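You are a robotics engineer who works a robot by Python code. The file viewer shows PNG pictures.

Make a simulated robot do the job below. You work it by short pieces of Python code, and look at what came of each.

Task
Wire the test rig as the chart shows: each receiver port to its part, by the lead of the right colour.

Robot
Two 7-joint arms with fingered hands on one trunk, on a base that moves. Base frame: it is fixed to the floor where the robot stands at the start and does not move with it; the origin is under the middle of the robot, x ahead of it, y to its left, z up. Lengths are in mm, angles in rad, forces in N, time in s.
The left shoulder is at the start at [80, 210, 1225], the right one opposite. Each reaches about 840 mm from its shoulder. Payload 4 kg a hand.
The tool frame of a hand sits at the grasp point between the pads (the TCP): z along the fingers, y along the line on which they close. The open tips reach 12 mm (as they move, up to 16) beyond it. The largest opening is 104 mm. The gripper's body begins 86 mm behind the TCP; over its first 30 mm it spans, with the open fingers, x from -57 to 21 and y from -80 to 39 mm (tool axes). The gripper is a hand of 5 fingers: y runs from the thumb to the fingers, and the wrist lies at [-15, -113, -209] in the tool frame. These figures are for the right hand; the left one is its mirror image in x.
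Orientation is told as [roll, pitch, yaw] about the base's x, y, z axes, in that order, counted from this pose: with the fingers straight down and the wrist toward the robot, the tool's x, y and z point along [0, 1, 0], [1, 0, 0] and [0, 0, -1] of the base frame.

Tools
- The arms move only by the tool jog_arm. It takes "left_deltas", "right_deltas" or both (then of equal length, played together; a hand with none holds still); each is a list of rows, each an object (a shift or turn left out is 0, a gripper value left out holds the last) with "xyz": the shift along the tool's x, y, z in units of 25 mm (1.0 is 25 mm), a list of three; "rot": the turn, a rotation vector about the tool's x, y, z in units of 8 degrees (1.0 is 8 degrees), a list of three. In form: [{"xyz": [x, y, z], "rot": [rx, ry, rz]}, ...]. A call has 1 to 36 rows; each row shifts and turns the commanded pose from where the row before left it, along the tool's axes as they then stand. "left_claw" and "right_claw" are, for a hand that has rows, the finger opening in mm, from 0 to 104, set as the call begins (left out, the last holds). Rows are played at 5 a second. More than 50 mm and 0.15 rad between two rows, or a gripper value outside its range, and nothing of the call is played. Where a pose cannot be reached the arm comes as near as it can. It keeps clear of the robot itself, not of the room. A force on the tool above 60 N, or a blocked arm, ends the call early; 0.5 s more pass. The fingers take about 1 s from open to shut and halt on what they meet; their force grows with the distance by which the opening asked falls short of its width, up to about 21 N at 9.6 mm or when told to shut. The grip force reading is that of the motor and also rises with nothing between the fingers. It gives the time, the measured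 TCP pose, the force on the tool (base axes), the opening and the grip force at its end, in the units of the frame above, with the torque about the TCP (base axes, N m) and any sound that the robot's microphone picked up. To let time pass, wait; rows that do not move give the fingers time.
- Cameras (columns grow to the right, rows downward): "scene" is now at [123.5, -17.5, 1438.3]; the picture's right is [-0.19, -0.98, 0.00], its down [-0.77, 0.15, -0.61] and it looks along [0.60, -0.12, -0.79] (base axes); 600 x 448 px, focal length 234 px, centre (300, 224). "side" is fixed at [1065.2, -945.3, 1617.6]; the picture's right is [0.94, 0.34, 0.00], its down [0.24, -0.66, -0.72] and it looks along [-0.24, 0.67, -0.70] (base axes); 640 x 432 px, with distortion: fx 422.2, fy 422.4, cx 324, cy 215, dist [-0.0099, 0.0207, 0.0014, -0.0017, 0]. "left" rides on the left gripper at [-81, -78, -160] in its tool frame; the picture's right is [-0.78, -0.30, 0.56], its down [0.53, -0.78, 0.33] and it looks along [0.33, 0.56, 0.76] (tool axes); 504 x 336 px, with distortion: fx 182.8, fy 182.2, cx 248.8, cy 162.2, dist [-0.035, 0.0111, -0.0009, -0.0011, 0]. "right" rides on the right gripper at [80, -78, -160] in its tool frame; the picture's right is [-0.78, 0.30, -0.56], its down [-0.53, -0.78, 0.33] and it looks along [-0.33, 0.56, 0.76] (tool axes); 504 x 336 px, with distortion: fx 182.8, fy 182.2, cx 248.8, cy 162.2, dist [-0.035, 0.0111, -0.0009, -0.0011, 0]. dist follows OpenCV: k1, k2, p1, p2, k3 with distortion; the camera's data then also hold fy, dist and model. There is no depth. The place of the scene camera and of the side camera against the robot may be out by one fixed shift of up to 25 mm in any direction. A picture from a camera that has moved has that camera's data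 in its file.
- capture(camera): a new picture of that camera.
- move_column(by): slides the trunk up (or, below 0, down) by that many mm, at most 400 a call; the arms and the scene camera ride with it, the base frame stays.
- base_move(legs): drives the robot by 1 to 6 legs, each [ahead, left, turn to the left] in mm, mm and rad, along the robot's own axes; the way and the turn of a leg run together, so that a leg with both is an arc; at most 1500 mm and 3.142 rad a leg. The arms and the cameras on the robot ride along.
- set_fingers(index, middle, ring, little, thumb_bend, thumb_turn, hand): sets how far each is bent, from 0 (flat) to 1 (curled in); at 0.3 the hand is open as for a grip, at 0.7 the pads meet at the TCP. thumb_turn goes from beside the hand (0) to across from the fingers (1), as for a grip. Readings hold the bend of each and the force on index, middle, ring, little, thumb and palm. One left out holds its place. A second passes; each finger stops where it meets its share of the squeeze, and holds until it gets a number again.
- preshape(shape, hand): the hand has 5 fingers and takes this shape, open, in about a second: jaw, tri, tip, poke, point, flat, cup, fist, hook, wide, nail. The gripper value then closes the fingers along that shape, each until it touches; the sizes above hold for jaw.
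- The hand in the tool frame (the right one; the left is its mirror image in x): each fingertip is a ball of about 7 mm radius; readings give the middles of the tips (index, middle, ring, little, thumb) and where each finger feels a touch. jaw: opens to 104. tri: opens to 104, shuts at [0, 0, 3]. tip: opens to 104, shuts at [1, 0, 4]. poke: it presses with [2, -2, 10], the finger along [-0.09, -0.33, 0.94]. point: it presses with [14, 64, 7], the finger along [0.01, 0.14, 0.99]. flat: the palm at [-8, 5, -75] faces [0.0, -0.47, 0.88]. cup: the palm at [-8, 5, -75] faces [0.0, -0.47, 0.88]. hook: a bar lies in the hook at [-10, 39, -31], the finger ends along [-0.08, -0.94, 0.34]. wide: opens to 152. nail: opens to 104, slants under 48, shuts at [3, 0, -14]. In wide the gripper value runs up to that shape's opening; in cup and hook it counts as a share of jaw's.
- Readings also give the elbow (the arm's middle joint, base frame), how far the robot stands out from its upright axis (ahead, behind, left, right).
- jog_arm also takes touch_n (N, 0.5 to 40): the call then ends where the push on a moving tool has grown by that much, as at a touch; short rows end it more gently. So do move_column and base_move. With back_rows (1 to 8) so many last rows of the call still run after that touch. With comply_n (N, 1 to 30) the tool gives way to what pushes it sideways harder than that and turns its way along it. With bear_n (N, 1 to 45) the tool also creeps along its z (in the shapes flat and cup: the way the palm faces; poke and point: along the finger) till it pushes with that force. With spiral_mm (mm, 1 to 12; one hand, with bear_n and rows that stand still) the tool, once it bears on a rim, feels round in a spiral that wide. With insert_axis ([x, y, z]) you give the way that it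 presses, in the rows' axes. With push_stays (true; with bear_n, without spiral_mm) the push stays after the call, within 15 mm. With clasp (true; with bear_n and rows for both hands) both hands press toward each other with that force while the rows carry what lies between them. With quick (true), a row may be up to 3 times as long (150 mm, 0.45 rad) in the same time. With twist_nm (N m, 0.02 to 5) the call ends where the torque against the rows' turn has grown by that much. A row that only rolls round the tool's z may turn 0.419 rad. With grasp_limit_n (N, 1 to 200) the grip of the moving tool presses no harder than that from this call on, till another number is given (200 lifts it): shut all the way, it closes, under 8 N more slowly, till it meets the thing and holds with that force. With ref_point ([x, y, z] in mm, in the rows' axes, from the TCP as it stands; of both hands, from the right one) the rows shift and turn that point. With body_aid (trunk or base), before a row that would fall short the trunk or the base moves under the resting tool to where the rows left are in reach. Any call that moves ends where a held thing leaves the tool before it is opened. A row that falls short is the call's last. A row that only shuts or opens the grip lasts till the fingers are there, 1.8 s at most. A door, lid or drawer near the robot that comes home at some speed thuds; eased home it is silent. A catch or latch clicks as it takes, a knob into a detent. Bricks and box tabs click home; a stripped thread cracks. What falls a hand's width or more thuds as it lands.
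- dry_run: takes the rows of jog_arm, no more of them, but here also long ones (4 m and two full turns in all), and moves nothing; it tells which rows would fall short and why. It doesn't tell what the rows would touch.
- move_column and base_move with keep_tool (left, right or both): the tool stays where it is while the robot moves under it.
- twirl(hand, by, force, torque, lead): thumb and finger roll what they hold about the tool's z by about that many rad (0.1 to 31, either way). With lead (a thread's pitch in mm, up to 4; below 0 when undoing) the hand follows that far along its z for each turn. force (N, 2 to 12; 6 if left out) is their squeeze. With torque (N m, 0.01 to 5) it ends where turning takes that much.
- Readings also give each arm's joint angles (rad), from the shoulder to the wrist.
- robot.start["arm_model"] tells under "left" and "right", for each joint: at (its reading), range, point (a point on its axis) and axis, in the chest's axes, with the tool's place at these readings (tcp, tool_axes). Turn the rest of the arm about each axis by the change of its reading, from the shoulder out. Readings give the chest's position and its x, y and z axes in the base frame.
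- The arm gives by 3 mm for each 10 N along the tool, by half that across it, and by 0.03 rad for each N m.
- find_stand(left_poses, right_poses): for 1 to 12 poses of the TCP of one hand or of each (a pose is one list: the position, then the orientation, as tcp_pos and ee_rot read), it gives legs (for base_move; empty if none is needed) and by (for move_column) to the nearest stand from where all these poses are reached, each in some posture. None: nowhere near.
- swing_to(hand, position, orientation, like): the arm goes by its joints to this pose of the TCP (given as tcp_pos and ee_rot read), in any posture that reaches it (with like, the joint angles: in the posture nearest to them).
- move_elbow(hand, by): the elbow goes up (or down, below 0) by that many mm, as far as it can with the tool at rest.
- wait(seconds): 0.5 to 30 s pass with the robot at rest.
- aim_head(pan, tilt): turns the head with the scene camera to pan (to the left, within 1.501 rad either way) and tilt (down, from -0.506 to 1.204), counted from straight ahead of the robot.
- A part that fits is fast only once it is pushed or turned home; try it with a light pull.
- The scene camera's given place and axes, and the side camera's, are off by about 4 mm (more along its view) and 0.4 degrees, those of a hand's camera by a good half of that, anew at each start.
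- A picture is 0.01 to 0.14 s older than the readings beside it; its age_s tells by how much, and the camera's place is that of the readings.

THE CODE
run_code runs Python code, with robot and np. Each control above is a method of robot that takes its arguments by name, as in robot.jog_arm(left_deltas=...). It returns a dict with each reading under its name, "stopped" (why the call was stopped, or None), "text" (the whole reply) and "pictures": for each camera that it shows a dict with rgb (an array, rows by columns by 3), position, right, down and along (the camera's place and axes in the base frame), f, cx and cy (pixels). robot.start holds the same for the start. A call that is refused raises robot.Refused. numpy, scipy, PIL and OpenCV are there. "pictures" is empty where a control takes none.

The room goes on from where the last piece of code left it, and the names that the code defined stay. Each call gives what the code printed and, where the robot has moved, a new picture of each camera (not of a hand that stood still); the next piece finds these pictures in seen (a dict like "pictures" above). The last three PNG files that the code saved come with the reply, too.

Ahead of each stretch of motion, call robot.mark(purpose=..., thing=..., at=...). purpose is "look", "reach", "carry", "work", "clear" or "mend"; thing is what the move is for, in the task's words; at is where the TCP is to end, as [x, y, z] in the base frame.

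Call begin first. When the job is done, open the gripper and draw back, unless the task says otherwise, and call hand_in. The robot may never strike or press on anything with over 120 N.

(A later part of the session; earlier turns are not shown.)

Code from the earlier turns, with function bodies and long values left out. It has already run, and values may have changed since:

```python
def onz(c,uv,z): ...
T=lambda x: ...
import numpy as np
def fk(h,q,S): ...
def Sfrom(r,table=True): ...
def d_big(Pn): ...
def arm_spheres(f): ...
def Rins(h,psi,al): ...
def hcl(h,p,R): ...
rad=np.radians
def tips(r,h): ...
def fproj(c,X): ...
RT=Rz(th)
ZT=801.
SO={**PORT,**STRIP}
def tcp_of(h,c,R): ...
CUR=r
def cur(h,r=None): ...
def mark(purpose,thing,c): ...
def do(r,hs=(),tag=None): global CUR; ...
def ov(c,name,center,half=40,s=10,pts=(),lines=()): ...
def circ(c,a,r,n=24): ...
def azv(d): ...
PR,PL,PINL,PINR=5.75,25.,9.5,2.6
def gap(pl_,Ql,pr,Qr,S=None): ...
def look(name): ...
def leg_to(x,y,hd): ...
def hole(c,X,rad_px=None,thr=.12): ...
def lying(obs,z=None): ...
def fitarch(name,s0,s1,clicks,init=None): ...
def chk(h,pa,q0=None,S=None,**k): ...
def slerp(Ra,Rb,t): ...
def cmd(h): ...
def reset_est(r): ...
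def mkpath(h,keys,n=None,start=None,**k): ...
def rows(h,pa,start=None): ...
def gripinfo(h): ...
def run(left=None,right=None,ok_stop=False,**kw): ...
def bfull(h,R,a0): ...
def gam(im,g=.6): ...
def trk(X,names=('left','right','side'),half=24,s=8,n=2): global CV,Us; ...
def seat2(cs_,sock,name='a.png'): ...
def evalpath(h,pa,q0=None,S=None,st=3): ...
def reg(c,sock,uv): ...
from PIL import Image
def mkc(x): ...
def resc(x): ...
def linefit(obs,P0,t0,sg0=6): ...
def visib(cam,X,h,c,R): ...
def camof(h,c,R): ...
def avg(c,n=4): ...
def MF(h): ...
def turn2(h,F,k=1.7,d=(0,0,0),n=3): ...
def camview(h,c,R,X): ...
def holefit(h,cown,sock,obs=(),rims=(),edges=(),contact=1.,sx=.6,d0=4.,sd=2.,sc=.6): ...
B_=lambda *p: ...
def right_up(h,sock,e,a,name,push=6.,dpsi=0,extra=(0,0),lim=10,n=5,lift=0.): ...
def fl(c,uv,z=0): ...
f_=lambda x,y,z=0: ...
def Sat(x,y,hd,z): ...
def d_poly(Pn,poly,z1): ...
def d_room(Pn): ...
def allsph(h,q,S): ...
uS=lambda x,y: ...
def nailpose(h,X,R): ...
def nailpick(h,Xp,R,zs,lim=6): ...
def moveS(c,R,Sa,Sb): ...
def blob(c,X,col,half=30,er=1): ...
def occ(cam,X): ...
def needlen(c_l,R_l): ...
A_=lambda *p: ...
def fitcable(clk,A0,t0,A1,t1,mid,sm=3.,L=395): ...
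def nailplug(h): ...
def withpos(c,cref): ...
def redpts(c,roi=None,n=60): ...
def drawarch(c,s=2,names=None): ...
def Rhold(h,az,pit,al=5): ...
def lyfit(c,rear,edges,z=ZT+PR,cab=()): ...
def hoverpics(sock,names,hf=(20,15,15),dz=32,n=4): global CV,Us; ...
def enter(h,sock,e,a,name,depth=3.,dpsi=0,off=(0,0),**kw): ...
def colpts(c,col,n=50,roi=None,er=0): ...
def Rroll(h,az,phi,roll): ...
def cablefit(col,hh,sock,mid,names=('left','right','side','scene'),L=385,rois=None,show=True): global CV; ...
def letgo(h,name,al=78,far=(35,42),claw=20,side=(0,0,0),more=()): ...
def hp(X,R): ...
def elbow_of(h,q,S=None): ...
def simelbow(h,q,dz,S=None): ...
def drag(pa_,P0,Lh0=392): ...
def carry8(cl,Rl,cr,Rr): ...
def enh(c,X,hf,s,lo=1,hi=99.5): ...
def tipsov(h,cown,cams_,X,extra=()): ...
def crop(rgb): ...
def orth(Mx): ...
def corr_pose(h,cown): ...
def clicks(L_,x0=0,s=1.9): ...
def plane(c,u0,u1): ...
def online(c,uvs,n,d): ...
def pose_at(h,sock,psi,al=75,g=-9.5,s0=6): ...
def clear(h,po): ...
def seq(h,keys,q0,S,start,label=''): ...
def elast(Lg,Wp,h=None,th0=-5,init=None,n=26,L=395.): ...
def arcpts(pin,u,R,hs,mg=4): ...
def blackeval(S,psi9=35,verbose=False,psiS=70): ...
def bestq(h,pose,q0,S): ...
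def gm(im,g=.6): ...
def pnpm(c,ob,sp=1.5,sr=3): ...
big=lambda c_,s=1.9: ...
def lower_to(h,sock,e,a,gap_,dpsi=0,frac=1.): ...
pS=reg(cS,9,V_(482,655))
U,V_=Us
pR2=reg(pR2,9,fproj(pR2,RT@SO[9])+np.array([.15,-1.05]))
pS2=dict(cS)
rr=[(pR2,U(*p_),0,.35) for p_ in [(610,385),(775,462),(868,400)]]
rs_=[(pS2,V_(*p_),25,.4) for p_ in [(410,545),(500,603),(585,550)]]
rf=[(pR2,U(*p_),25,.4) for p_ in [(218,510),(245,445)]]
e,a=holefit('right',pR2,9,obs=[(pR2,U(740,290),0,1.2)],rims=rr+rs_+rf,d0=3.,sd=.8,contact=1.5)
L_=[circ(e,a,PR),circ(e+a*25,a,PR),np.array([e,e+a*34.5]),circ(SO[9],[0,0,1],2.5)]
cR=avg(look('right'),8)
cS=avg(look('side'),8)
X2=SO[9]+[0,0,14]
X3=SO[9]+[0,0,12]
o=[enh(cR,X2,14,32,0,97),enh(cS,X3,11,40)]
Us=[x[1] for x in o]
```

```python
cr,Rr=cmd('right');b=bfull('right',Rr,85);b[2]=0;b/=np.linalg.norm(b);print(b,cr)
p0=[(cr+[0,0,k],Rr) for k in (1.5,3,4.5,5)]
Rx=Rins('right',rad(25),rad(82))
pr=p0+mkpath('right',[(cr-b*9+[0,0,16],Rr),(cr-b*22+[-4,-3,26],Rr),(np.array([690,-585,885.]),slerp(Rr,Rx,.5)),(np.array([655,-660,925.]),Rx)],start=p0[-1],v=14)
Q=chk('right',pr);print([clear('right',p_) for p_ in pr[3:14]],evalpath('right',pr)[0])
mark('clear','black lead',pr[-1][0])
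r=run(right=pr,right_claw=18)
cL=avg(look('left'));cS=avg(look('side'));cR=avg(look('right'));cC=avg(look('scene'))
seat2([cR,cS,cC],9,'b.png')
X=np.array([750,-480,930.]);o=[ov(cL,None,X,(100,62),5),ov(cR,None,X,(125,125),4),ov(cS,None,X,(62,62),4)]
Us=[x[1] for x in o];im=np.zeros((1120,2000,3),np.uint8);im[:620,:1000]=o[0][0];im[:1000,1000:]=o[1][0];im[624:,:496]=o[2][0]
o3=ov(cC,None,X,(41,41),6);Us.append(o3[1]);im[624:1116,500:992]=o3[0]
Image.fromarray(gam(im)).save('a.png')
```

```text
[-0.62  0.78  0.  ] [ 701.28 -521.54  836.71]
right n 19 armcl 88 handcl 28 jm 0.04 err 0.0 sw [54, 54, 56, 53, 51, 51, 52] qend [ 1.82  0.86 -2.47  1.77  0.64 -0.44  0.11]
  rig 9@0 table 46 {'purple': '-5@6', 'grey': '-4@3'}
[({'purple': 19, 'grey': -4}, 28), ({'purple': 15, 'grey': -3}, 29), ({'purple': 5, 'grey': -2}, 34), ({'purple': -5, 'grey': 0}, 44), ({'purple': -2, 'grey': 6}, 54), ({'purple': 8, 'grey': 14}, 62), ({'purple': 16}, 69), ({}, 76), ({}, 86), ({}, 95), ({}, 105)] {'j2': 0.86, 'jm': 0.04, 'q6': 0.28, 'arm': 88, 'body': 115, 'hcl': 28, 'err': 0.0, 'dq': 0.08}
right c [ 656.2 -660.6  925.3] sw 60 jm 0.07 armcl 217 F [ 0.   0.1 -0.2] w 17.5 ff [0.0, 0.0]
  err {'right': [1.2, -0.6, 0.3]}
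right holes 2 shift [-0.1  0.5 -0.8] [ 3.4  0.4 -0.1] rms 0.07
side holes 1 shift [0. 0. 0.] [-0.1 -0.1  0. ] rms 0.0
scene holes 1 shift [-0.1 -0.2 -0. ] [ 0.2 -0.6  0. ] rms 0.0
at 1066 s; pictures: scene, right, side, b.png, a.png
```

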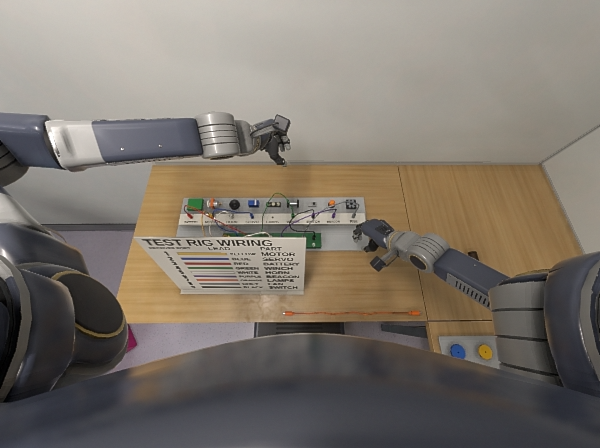

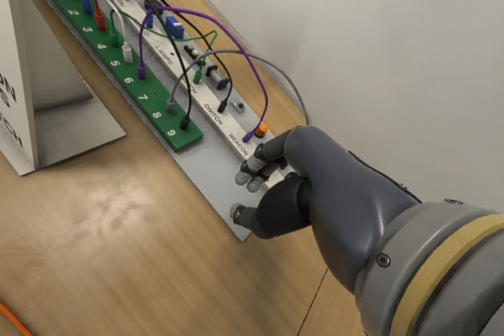

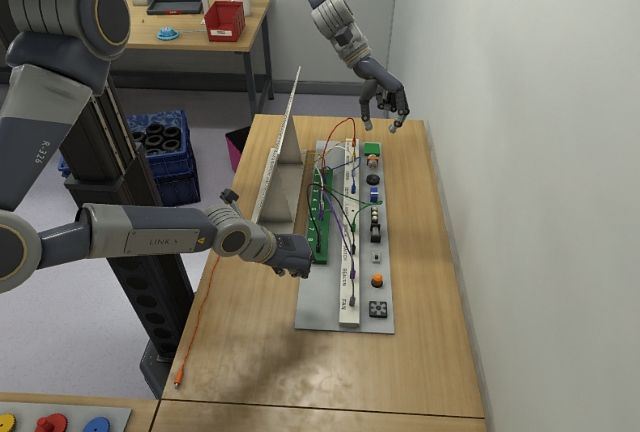

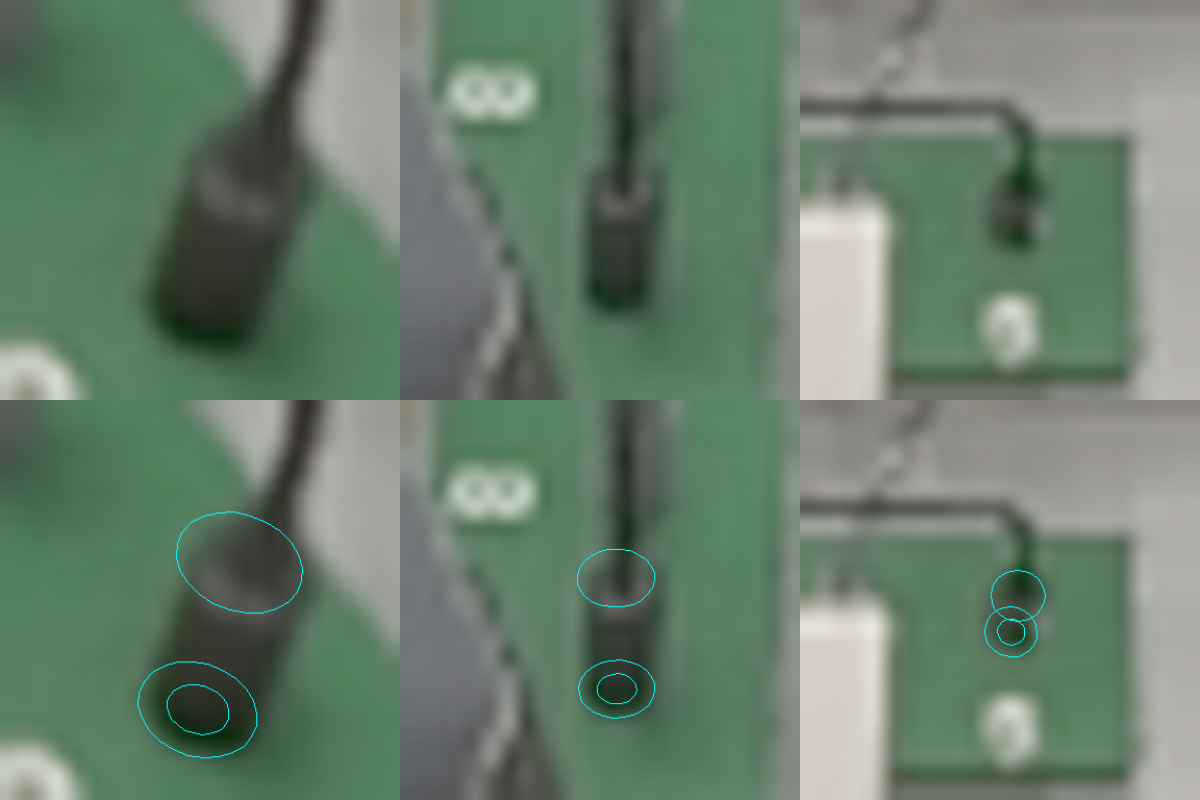

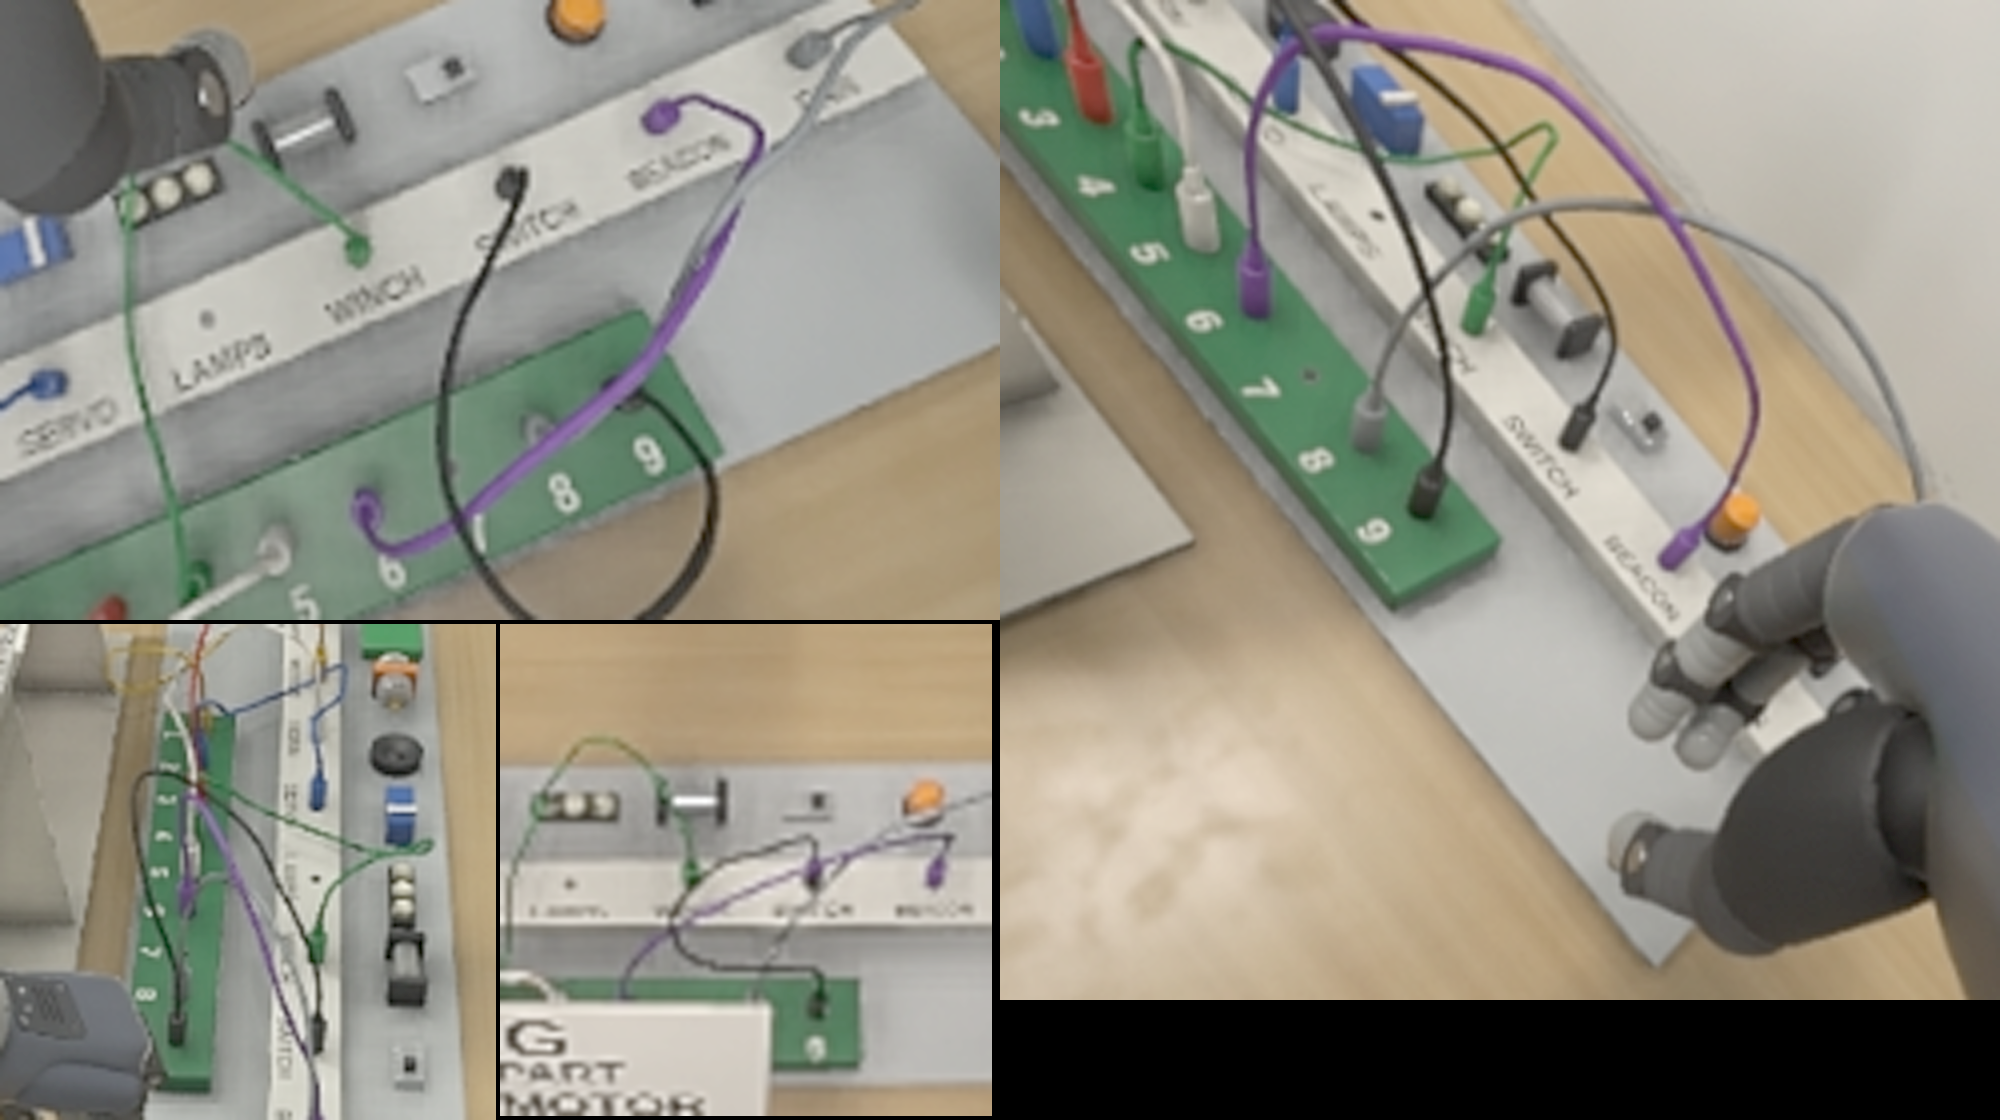

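```python
kl=np.array([Us[0](*p_) for p_ in [(518,200),(495,260),(460,320),(443,390),(442,460),(462,530),(510,605),(665,605),(705,550),(715,490),(690,440),(655,408)]])
kr=np.array([Us[1](p_[0]-1000,p_[1]) for p_ in [(1445,440),(1445,340),(1420,260),(1380,170),(1335,85),(1295,20),(1360,25),(1450,105),(1530,190),(1590,275),(1613,340),(1598,385)]])
ks=np.array([Us[2](p_[0],p_[1]-624) for p_ in [(178,975),(160,910),(140,850),(135,800),(152,772),(185,782),(235,815),(275,870),(305,930),(318,985)]])
kc=np.array([Us[3](p_[0]-500,p_[1]-624) for p_ in [(818,975),(760,969),(700,965),(675,935),(690,895),(730,862),(780,845),(812,838)]])
fitarch('black',9,'SWITCH',[(cL,kl),(cR,kr),(cS,ks),(cC,kc)],init=[-20,70,140])
fitarch('purple',6,'BEACON',[(cL,colpts(cL,'purple',40,roi=(285,215,400,322))),(cR,colpts(cR,'purple',50,roi=(130,0,280,145))),(cS,np.array([Us[2](p_[0],p_[1]-624) for p_ in [(192,830),(197,793),(230,865),(265,950),(295,1030),(315,1090)]]))])
for sock in (7,'LAMPS'):
    for h in ('left','right'):
        for psi in (20,40,60,80,100,120,140,160):
            print(sock,h,psi,*clear(h,pose_at(h,sock,psi,al=78)),*clear(h,pose_at(h,sock,psi,al=78,g=20)))
```

```text
black rms px 1.1 [[699, -518, 902], [684, -495, 968], [681, -452, 978], [706, -438, 965], [733, -443, 954], [738, -446, 950], [756, -471, 938], [783, -506, 909]]
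purple rms px 1.6 [[704, -409, 897], [709, -442, 960], [729, -501, 985], [738, -529, 987], [737, -527, 983], [740, -529, 982], [749, -551, 974], [767, -581, 939]]
7 left 20 {'purple': -11, 'black': 3} -35 {'purple': 0, 'black': -12} -31
7 left 40 {'purple': -9, 'black': 1} -34 {'purple': -6, 'black': -11} -31
7 left 60 {'purple': -11, 'grey': 10, 'black': -1} -22 {'purple': -10, 'grey': 11, 'black': -7} -21
7 left 80 {'purple': -6, 'grey': -1, 'black': -3} -1 {'purple': -6, 'grey': 0, 'black': -8} 0
7 left 100 {'purple': 1, 'grey': -4, 'black': -9} 26 {'purple': -4, 'grey': 1, 'black': -4} 27
7 left 120 {'purple': 1, 'grey': -2, 'black': -12} 47 {'purple': -7, 'grey': 3, 'black': -6} 48
7 left 140 {'purple': 2, 'grey': -6, 'black': -11} 37 {'purple': -10, 'grey': -9, 'black': -12} 38
7 left 160 {'purple': 3, 'grey': -10, 'black': -7} 30 {'purple': -10, 'grey': -4, 'black': -13} 31
7 right 20 {'purple': 4, 'grey': -13, 'black': -5} -35 {'purple': -8, 'grey': -4, 'black': -11} -31
7 right 40 {'purple': 3, 'grey': -13, 'black': -6} -34 {'purple': -10, 'grey': 4, 'black': -13} -31
7 right 60 {'purple': -13, 'grey': -2, 'black': -14} -13 {'purple': -12, 'grey': 9, 'black': -8} -13
7 right 80 {'purple': -29, 'grey': -14, 'black': -10} 15 {'purple': -9, 'grey': 5, 'black': -3} 16
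7 right 100 {'purple': -7, 'grey': 1, 'black': -6} 45 {'purple': -4, 'grey': 8, 'black': -3} 46
7 right 120 {'purple': -11, 'grey': 14, 'black': -4} 47 {'purple': -6, 'grey': 16, 'black': -6} 48
7 right 140 {'purple': -9, 'black': -11} 37 {'purple': -4, 'black': -14} 38
7 right 160 {'white': 19, 'purple': -9, 'black': -7} 30 {'purple': -4, 'black': -11} 31
LAMPS left 20 {'green': 14} 50 {} 51
LAMPS left 40 {'green': 10} 51 {} 52
LAMPS left 60 {'green': 8} 63 {} 64
LAMPS left 80 {'green': 8} 84 {} 85
LAMPS left 100 {'green': 1} 112 {'green': 12} 113
LAMPS left 120 {'green': -3} 123 {'green': 6} 123
LAMPS left 140 {'green': -1} 111 {'green': 7} 111
LAMPS left 160 {'green': 7} 111 {'green': 13} 111
LAMPS right 20 {'green': -2, 'purple': 1, 'black': -1} 50 {'green': 6} 51
LAMPS right 40 {'green': 0, 'purple': 8, 'black': 11} 51 {'green': 7} 52
LAMPS right 60 {'green': 6} 63 {'green': 13} 64
LAMPS right 80 {'green': 8} 84 {} 85
LAMPS right 100 {'green': 8} 112 {} 113
LAMPS right 120 {'green': 8} 123 {} 123
LAMPS right 140 {'green': 10} 111 {} 111
LAMPS right 160 {'green': 15} 111 {} 111
at 1066 s; pictures: none, as the robot has not moved
```

```python
XR=np.array([450,-848,807.]);XL=np.array([452,-432,807.])
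edge=np.array([[425,y_,801.] for y_ in (-900,-800,-700,-500,-400)])
o=[ov(cS,None,XR,20,12,pts=[XR],lines=[edge]),ov(cC,None,XR,20,12,pts=[XR],lines=[edge]),ov(cS,None,XL,20,12,pts=[XL],lines=[edge]),ov(cC,None,XL,20,12,pts=[XL],lines=[edge])];Us=[x[1] for x in o]
Image.fromarray(np.hstack([gam(x[0]) for x in o])).save('a.png');Image.fromarray(np.zeros((8,8,3),np.uint8)).save('b.png')
```

```text
at 1066 s; pictures: a.png, b.png
```

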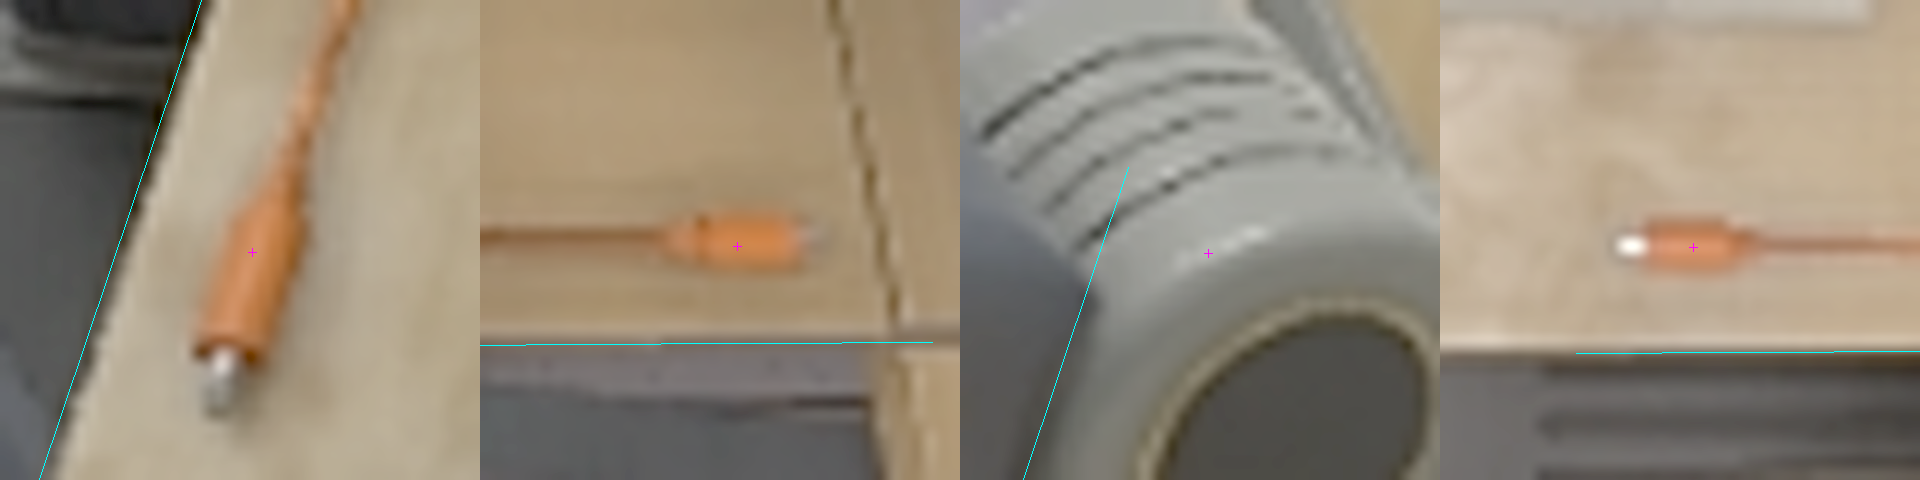

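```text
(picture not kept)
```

```python
eO,azO=lying([(cS,Us[0](270,222),Us[0](228,355)),(cC,Us[1](220,241),Us[1](320,241))],z=ZT+PR)
pinO=T(onz(cC,Us[3](1620-1440,245),ZT+PR))[:2];print(pinO)
Lh=lambda h_:np.interp(h_,[0,50,150,330,345,362,378,390,398,402],[443,438,366,190,178,165,148,125,100,85])
def trail(ms,P0):
    P_=np.array(P0,float);tr=[]
    for m in ms:
        w=P_-m[:2];n=np.linalg.norm(w);L_=Lh(m[2]-ZT)
        if n>L_: P_=P_-w/n*(n-L_)
        tr.append(P_.copy())
    return np.array(tr)
XpO=eO+azv(azO)*11.5
def liftkeys(Rp):
    return [hp([XpO[0]+3,XpO[1]+2,ZT+45],Rp),hp([500,-835,ZT+130],Rhold('right',-84,-4)),hp([600,-815,ZT+240],Rhold('right',-72,-5)),hp([665,-790,ZT+335],Rhold('right',-60,-5))]
Rp=Rhold('right',azO,-3);pa=mkpath('right',liftkeys(Rp),start=hp([XpO[0],XpO[1],ZT+7],Rp),v=12)
ms=[c_-R_[:,2]*18.5+R_[:,0]*3.5 for c_,R_ in pa];tr=trail(ms,pinO);print(np.c_[ms,tr][::4].round(0),tr[-1].round(0));u=(tr[-1]-ms[-1][:2]);u/=np.linalg.norm(u);print(u,np.degrees(np.arctan2(*(-u)[::-1])))
pinE=tr[-1]
def orangeA(S):
    res={};S0=Sfrom(CUR)
    def sq(h,keys,q0,start,label):
        pa=mkpath(h,keys,start=start);ev,Q=evalpath(h,pa,q0,S);res[label]=(ev,Q[-1].round(2));return pa,Q
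    st=moveS(*cmd('right'),S0,S);q=np.array(CUR['right_joint angles'])
    pa,Q=sq('right',[hp([XpO[0],XpO[1],ZT+28],Rp),hp([XpO[0],XpO[1],ZT+7],Rp)],q,st,'pick')
    pa,Q=sq('right',liftkeys(Rp),Q[-1],pa[-1],'drag')
    pa,Q=sq('right',[hp(np.r_[pinE-u*85,ZT+402],Rhold('right',-60,-5))],Q[-1],pa[-1],'stand')
    st=moveS(*cmd('left'),S0,S);q=np.array(CUR['left_joint angles'])
    pl,Ql=sq('left',[(np.r_[pinE+[20,60],1000.],Rins('left',rad(20),rad(72))),(np.r_[pinE,830.],Rins('left',rad(30),rad(77)))],q,st,'Lgrab')
    return res,gap(pl[-3:],Ql[-3:],pa[-1:],Q[-1:],S)
for x,y,hd in ((180,-480,0),(140,-480,0),(100,-480,0),(140,-540,0),(100,-540,0),(160,-500,-15),(120,-500,-15)):
    res,g=orangeA(Sat(x,y,hd,1438));print(x,y,hd,'gap',g)
    for k,(v,q) in res.items(): print('    ',k,{k_:v[k_] for k_ in ('j2','jm','arm','body','hcl','err')},q)
```

```text
rear [ 451.  -840.9  806.4] az -89.4 res [ 0.5 -2.  -0.1  0.9  2.   0.2 -0.1 -0.1 -0.6]
[ 452.57 -411.81]
[[ 451. -852.  811.  453. -412.]
 [ 456. -850.  855.  453. -414.]
 [ 476. -842.  897.  453. -438.]
 [ 504. -834.  936.  456. -461.]
 [ 534. -828.  972.  461. -490.]
 [ 568. -822. 1005.  471. -525.]
 [ 599. -815. 1040.  486. -561.]
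 [ 627. -806. 1078.  505. -597.]
 [ 653. -796. 1116.  529. -633.]] [ 543. -649.]
[-0.65  0.76] -49.08914218066198
180 -480 0 gap 183
     pick {'j2': 1.05, 'jm': -0.01, 'arm': 156, 'body': 160, 'hcl': 175, 'err': 27.2} [ 1.87  0.79 -2.57  1.1  -1.59 -0.19  2.44]
     drag {'j2': 1.88, 'jm': -0.01, 'arm': 162, 'body': 163, 'hcl': 291, 'err': 0.0} [ 1.12  1.88 -2.38  1.74  0.06  0.04  1.61]
     stand {'j2': 2.17, 'jm': -0.0, 'arm': 391, 'body': 172, 'hcl': 233, 'err': 0.0} [ 1.15  2.17 -2.27  2.16  0.17 -0.16  1.71]
     Lgrab {'j2': 1.43, 'jm': 0.53, 'arm': 77, 'body': 64, 'hcl': 10, 'err': 0.0} [-0.27  0.76 -1.93  0.85  0.03 -0.48  1.86]
140 -480 0 gap 184
     pick {'j2': 1.01, 'jm': -0.01, 'arm': 173, 'body': 157, 'hcl': 185, 'err': 0.0} [ 1.88  0.77 -2.53  1.14 -1.29 -0.17  2.1 ]
     drag {'j2': 1.87, 'jm': -0.01, 'arm': 180, 'body': 164, 'hcl': 291, 'err': 0.0} [ 1.01  1.87 -2.4   1.6  -0.04  0.09  1.78]
     stand {'j2': 2.17, 'jm': -0.01, 'arm': 388, 'body': 165, 'hcl': 233, 'err': 0.0} [ 1.02  2.17 -2.33  2.02  0.18 -0.1   1.79]
     Lgrab {'j2': 1.43, 'jm': 0.56, 'arm': 80, 'body': 66, 'hcl': 4, 'err': 0.0} [-0.31  0.8  -1.91  0.72  0.16 -0.37  1.76]
100 -480 0 gap 183
     pick {'j2': 0.93, 'jm': -0.01, 'arm': 171, 'body': 139, 'hcl': 200, 'err': 0.0} [ 1.87  0.65 -2.31  1.08 -0.24 -0.07  0.88]
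     drag {'j2': 1.91, 'jm': -0.01, 'arm': 178, 'body': 142, 'hcl': 291, 'err': 0.0} [ 0.81  1.91 -2.58  1.45  0.68  0.2   1.24]
     stand {'j2': 2.15, 'jm': 0.0, 'arm': 390, 'body': 163, 'hcl': 233, 'err': 0.0} [ 0.91  2.15 -2.36  1.88  0.74 -0.05  1.27]
     Lgrab {'j2': 1.43, 'jm': 0.5, 'arm': 76, 'body': 65, 'hcl': 5, 'err': 0.0} [-0.38  0.84 -1.93  0.54  0.4  -0.24  1.61]
140 -540 0 gap 186
     pick {'j2': 0.92, 'jm': -0.01, 'arm': 163, 'body': 146, 'hcl': 239, 'err': 12.9} [ 1.87  0.68 -2.57  1.2  -0.91 -0.28  1.69]
     drag {'j2': 1.87, 'jm': -0.01, 'arm': 169, 'body': 149, 'hcl': 291, 'err': 0.0} [ 0.9   1.87 -2.38  1.7   0.61 -0.08  1.23]
     stand {'j2': 2.07, 'jm': 0.1, 'arm': 391, 'body': 173, 'hcl': 233, 'err': 0.0} [ 0.93  2.07 -2.18  2.08  0.68 -0.35  1.34]
     Lgrab {'j2': 1.43, 'jm': 0.47, 'arm': 78, 'body': 85, 'hcl': 3, 'err': 0.0} [ 0.    0.75 -1.98  0.91  0.03 -0.38  1.68]
100 -540 0 gap 184
     pick {'j2': 0.9, 'jm': -0.01, 'arm': 171, 'body': 134, 'hcl': 251, 'err': 0.0} [ 1.88  0.61 -2.45  1.18 -0.63 -0.24  1.31]
     drag {'j2': 1.9, 'jm': 0.0, 'arm': 178, 'body': 139, 'hcl': 291, 'err': 0.0} [ 0.75  1.9  -2.49  1.54  0.71  0.02  1.25]
     stand {'j2': 2.11, 'jm': 0.06, 'arm': 391, 'body': 162, 'hcl': 233, 'err': 0.0} [ 0.8   2.11 -2.27  1.93  0.77 -0.24  1.33]
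     Lgrab {'j2': 1.43, 'jm': 0.5, 'arm': 75, 'body': 84, 'hcl': 10, 'err': 0.0} [-0.07  0.8  -1.96  0.77  0.21 -0.27  1.58]
160 -500 -15 gap 188
     pick {'j2': 0.9, 'jm': -0.01, 'arm': 173, 'body': 124, 'hcl': 291, 'err': 0.0} [ 1.82  0.53 -2.34  1.15  0.18 -0.13  0.25]
     drag {'j2': 1.28, 'jm': 0.0, 'arm': 180, 'body': 126, 'hcl': 291, 'err': 0.0} [ 0.88  1.28 -1.7   1.52  1.3  -0.69 -0.15]
     stand {'j2': 1.38, 'jm': 0.64, 'arm': 380, 'body': 192, 'hcl': 233, 'err': 0.0} [ 0.91  1.38 -1.64  1.92  1.07 -0.88  0.32]
     Lgrab {'j2': 1.42, 'jm': 0.35, 'arm': 73, 'body': 98, 'hcl': 30, 'err': 0.0} [ 0.26  0.7  -2.08  1.07 -0.14 -0.57  1.9 ]
120 -500 -15 gap 190
     pick {'j2': 0.9, 'jm': 0.1, 'arm': 173, 'body': 121, 'hcl': 304, 'err': 0.0} [ 1.6   0.49 -2.16  1.07  0.21 -0.17  0.25]
     drag {'j2': 1.27, 'jm': 0.2, 'arm': 180, 'body': 123, 'hcl': 291, 'err': 0.0} [ 0.76  1.27 -1.63  1.35  1.36 -0.71 -0.24]
     stand {'j2': 1.38, 'jm': 0.78, 'arm': 380, 'body': 184, 'hcl': 233, 'err': 0.0} [ 0.81  1.38 -1.61  1.77  1.13 -0.87  0.25]
     Lgrab {'j2': 1.42, 'jm': 0.4, 'arm': 78, 'body': 101, 'hcl': 31, 'err': 0.0} [ 0.23  0.74 -2.03  0.98 -0.05 -0.47  1.82]
at 1066 s; pictures: none, as the robot has not moved
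```

```python
S0=Sfrom(CUR);cl_=[]
for t in np.linspace(0,1,9):
    S=Sat(334+(120-334)*t,-470-30*t,-15*t,S0[0][2]);row=[]
    for h in ('left','right'):
        po=moveS(*cur(h),S0,S);Pn,rs=arm_spheres(fk(h,np.array(CUR[h+'_joint angles']),S));row+=[int(hcl(h,tcp_of(h,*po),po[1])),int((d_big(Pn)-rs).min()),clear(h,po)[0]]
    cl_.append(row)
print(cl_);assert min(min(r_[0],r_[1],r_[3],r_[4]) for r_ in cl_)>15
leg=leg_to(120,-500,rad(-15));print(leg)
mark('reach','orange lead, right plug',np.r_[XpO[:2],ZT+10])
r=do(robot.base_move(legs=[leg]),['left','right']);reset_est(r);print(Sfrom(CUR)[0],r['stopped'])
```

```text
[[167, 184, {}, 146, 215, {}], [161, 177, {}, 167, 235, {}], [137, 173, {}, 180, 259, {}], [113, 170, {}, 195, 285, {}], [91, 170, {}, 210, 289, {}], [75, 172, {}, 228, 293, {}], [71, 177, {}, 250, 298, {}], [69, 185, {}, 274, 306, {}], [74, 195, {}, 300, 319, {}]]
[-208.53685188105052, -63.43465592788782, -0.2546026336601729]
left c [ 611.2 -590.5 1131.3] sw 101 jm 0.64 armcl 197 F [-0.7 -0.6  0.1] w 34.7 ff [0.1, 0.0]
right c [ 379.2 -770.1  925.4] sw 60 jm 0.07 armcl 320 F [-0.   0.2 -0.7] w 17.5 ff [0.0, 0.0]
[ 120.   -505.07 1437.3 ] None
at 1068 s; pictures: scene, right, left, side
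```

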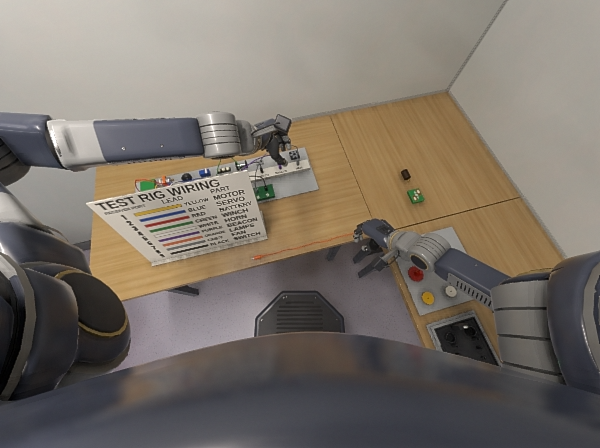

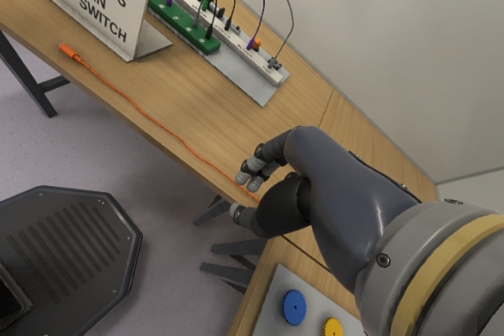

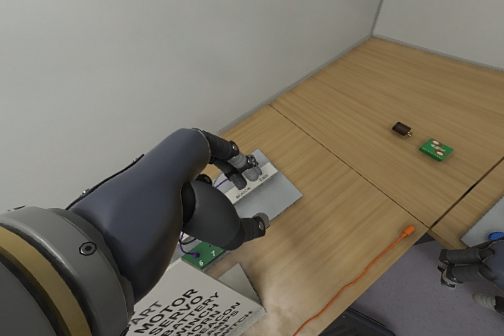

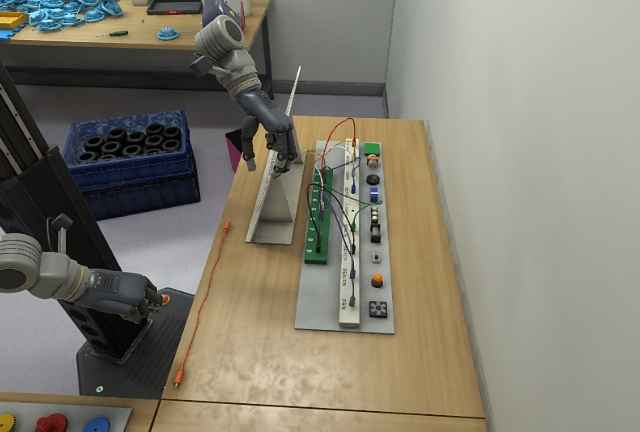

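```python
Rp=Rhold('right',azO,-3);hv=(np.r_[XpO[:2]+[.5,3],ZT+28]+Rp[:,2]*18.5,Rp)
cr,Rr=cmd('right');pr=mkpath('right',[((cr+hv[0])/2+[6,-6,12],slerp(Rr,Rp,.6)),hv],v=16);Qr=chk('right',pr)
d=robot.dry_run(right_deltas=rows('right',pr+[(hv[0]-[0,0,22],Rp)]));print(d['text'][:120]);assert 'every row' in d['text']
do(robot.preshape(shape='nail',hand='right'),[])
r=run(right=pr,right_claw=22)
cR=avg(look('right'));cS=avg(look('side'));cL=avg(look('left'))
o=[enh(cR,XpO,30,12),enh(cS,XpO,20,18)];Us=[x[1] for x in o]
Image.fromarray(np.hstack([x[0] for x in o])).save('a.png');gripinfo('right');print(T(tips(CUR,'right'))[[0,4]].round(1))
```

```text
right n 13 armcl 191 handcl 307 jm 0.09 err 0.0 sw [60, 53, 47, 42, 38] qend [ 1.67  0.49 -2.19  1.19  0.18 -0.26  0.26]
  rig 210@12 table 17 {}
every row is in reach
right fingertips at the last pose, as now bent (base frame): [[694.0, -672.0, 787.0], [699.0, -688
right c [ 453.7 -851.1  809.6] sw 41 jm 0.22 armcl 192 F [ 1.1 -0.  -0.7] w 22.7 ff [0.0, 0.0]
  err {'right': [1.0, -0.1, -1.0]}
  tips [[3.1, 18.1, -13.6], [-9.5, -4.5, -47.1], [1.8, -18.9, -14.7]] touch None [0.0, 0.0, 0.0, 0.0, 0.0, 0.0]
[[ 470.8 -846.8  827.3]
 [ 433.8 -848.6  826.6]]
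at 1073 s; pictures: scene, right, side, a.png
```

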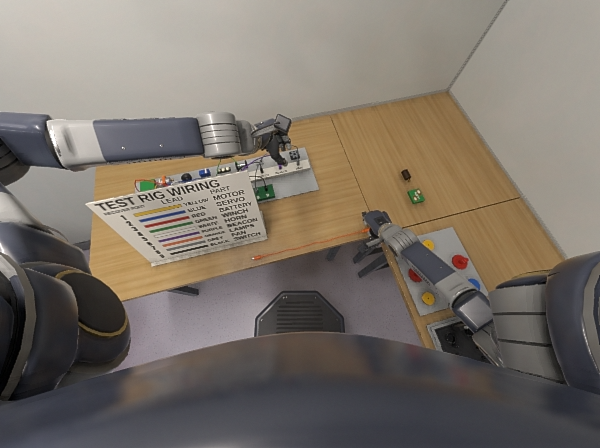

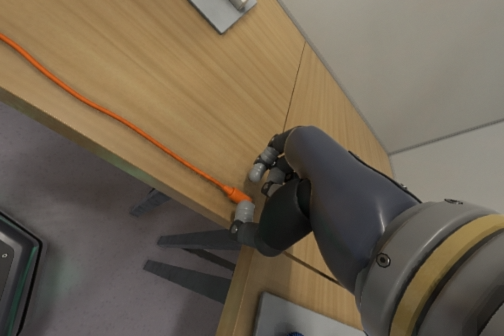

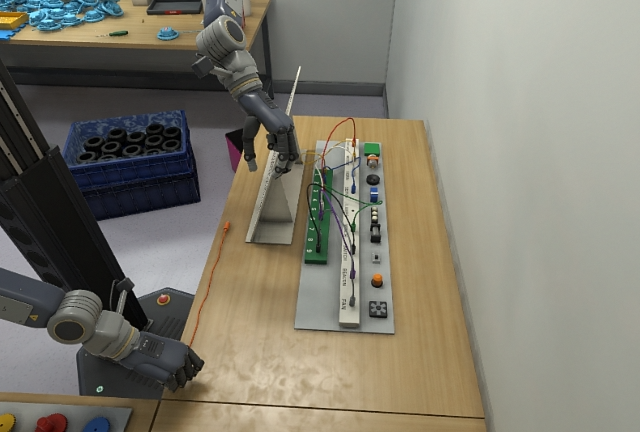

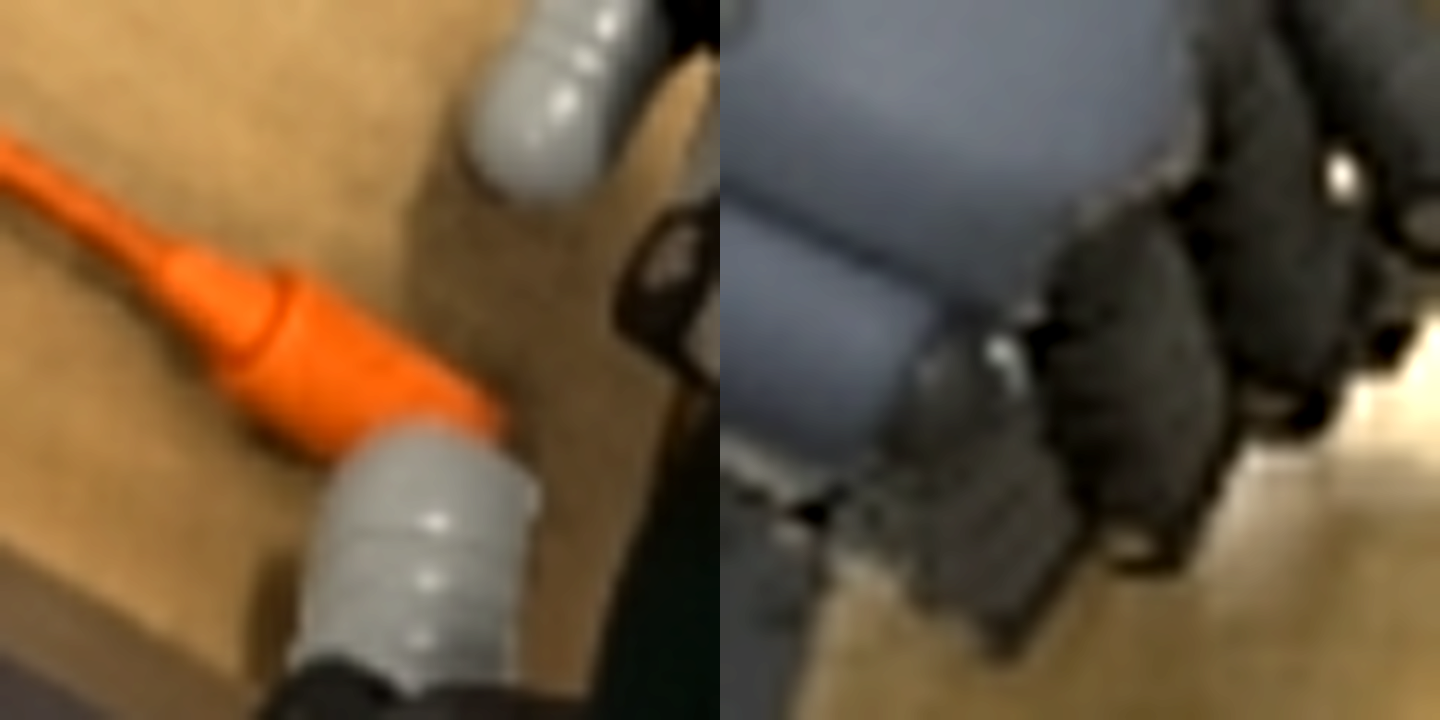

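```python
U=Us[0]
e,az=lyfit(cR,U(250,322),[U(*p_) for p_ in [(330,292),(270,425),(330,462),(470,385)]],cab=[U(165,262)])
Xp=e+azv(az)*11.5+[1.2,1.,0];print(Xp.round(1),XpO.round(1))
assert np.linalg.norm((Xp-XpO)[:2])<5
r=nailpick('right',Xp,Rp,ZT)
cR=look('right');Image.fromarray(enh(cR,Xp,30,12)[0]).save('a.png')
```

```text
rear [ 448.9 -839.6  -90. ] [-0.   0.1  0.6  1.7  1.2  1.5  0.7]
[ 450.1 -850.1  806.8] [ 451.2 -852.4  806.4]
NOTE ['stopped in row 12 (right hand): touch']
touch True tips z [6.9 6.2] dxy [0.6 0.4] [0.0, 0.1, 0.0, 0.0, 1.2, 0.1]
right c [ 452.2 -854.2  790.1] sw 40 jm 0.26 armcl 175 F [0.  0.4 2.7] w 8.2 ff [6.2, 6.4]
  tips [[3.9, 10.6, -14.3], [-8.0, -1.8, -59.1], [2.8, -13.2, -16.4]] touch [[3.8, 4.8, -12.6], None, None, None, [2.8, -8.4, -14.7]] [6.2, 0.0, 0.1, 0.0, 6.4, 0.0]
  tip z [7. 8.]
at 1078 s; pictures: scene, right, side, a.png
```

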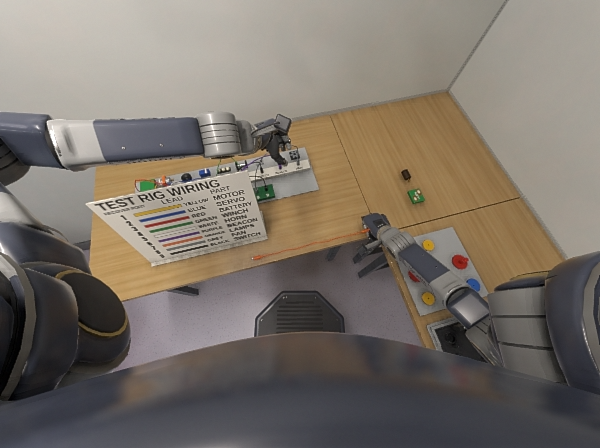

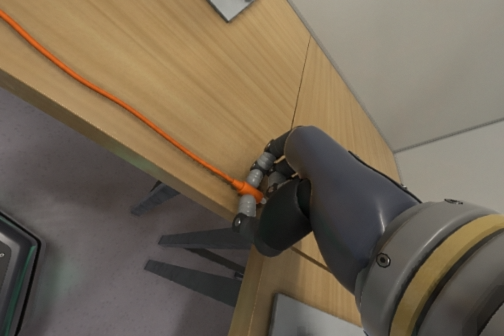

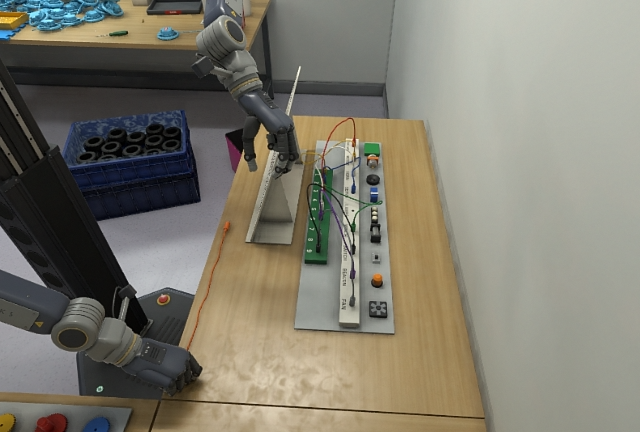

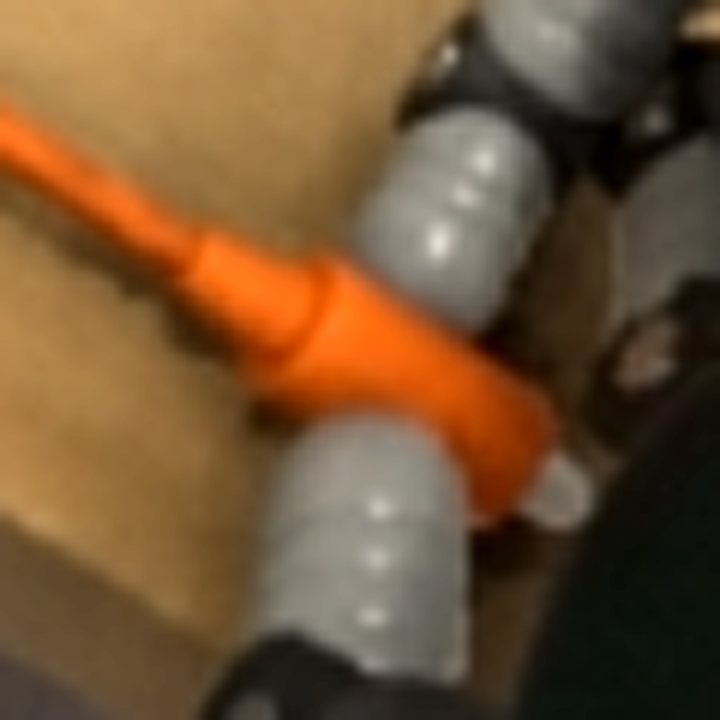

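```python
c0,R0h=cmd('right')
pa=mkpath('right',[(c0+[3,1,42],R0h)],v=8,ramp=1)
pa+=mkpath('right',[hp([505,-835,ZT+130],Rhold('right',-83,-4)),hp([605,-817,ZT+240],Rhold('right',-70,-5)),hp([672,-795,ZT+335],Rhold('right',-56,-5))],start=pa[-1],v=12,ramp=1)
Q=chk('right',pa);g=gap([cur('left')],[np.array(CUR['left_joint angles'])],pa,Q);print(g,len(pa));assert g>30
mark('carry','orange lead',pa[-1][0])
r=run(right=pa);gripinfo('right')
trk(np.r_[545,-655,ZT+12],('left','side','right'),half=40,s=7)
```

```text
right n 39 armcl 176 handcl 295 jm 0.21 err 0.0 sw [41, 47, 58, 72, 84, 85] qend [ 0.72  1.32 -1.67  1.26  1.55 -0.68 -0.41]
  rig 204@14 table 0 {}
158 39
right c [ 675.5 -798.3 1117.1] sw 84 jm 0.84 armcl 391 F [-0.3  0.4 -1.3] w 7.2 ff [4.9, 5.0]
  err {'right': [-0.6, 0.1, -0.9]}
  tips [[3.9, 10.6, -14.3], [-8.0, -1.8, -59.1], [2.8, -13.2, -16.4]] touch [[3.8, 5.0, -13.4], None, None, None, [3.8, -6.5, -13.7]] [4.9, 0.0, 0.0, 0.1, 5.0, 0.1]
at 1087 s; pictures: scene, right, side, a.png
```

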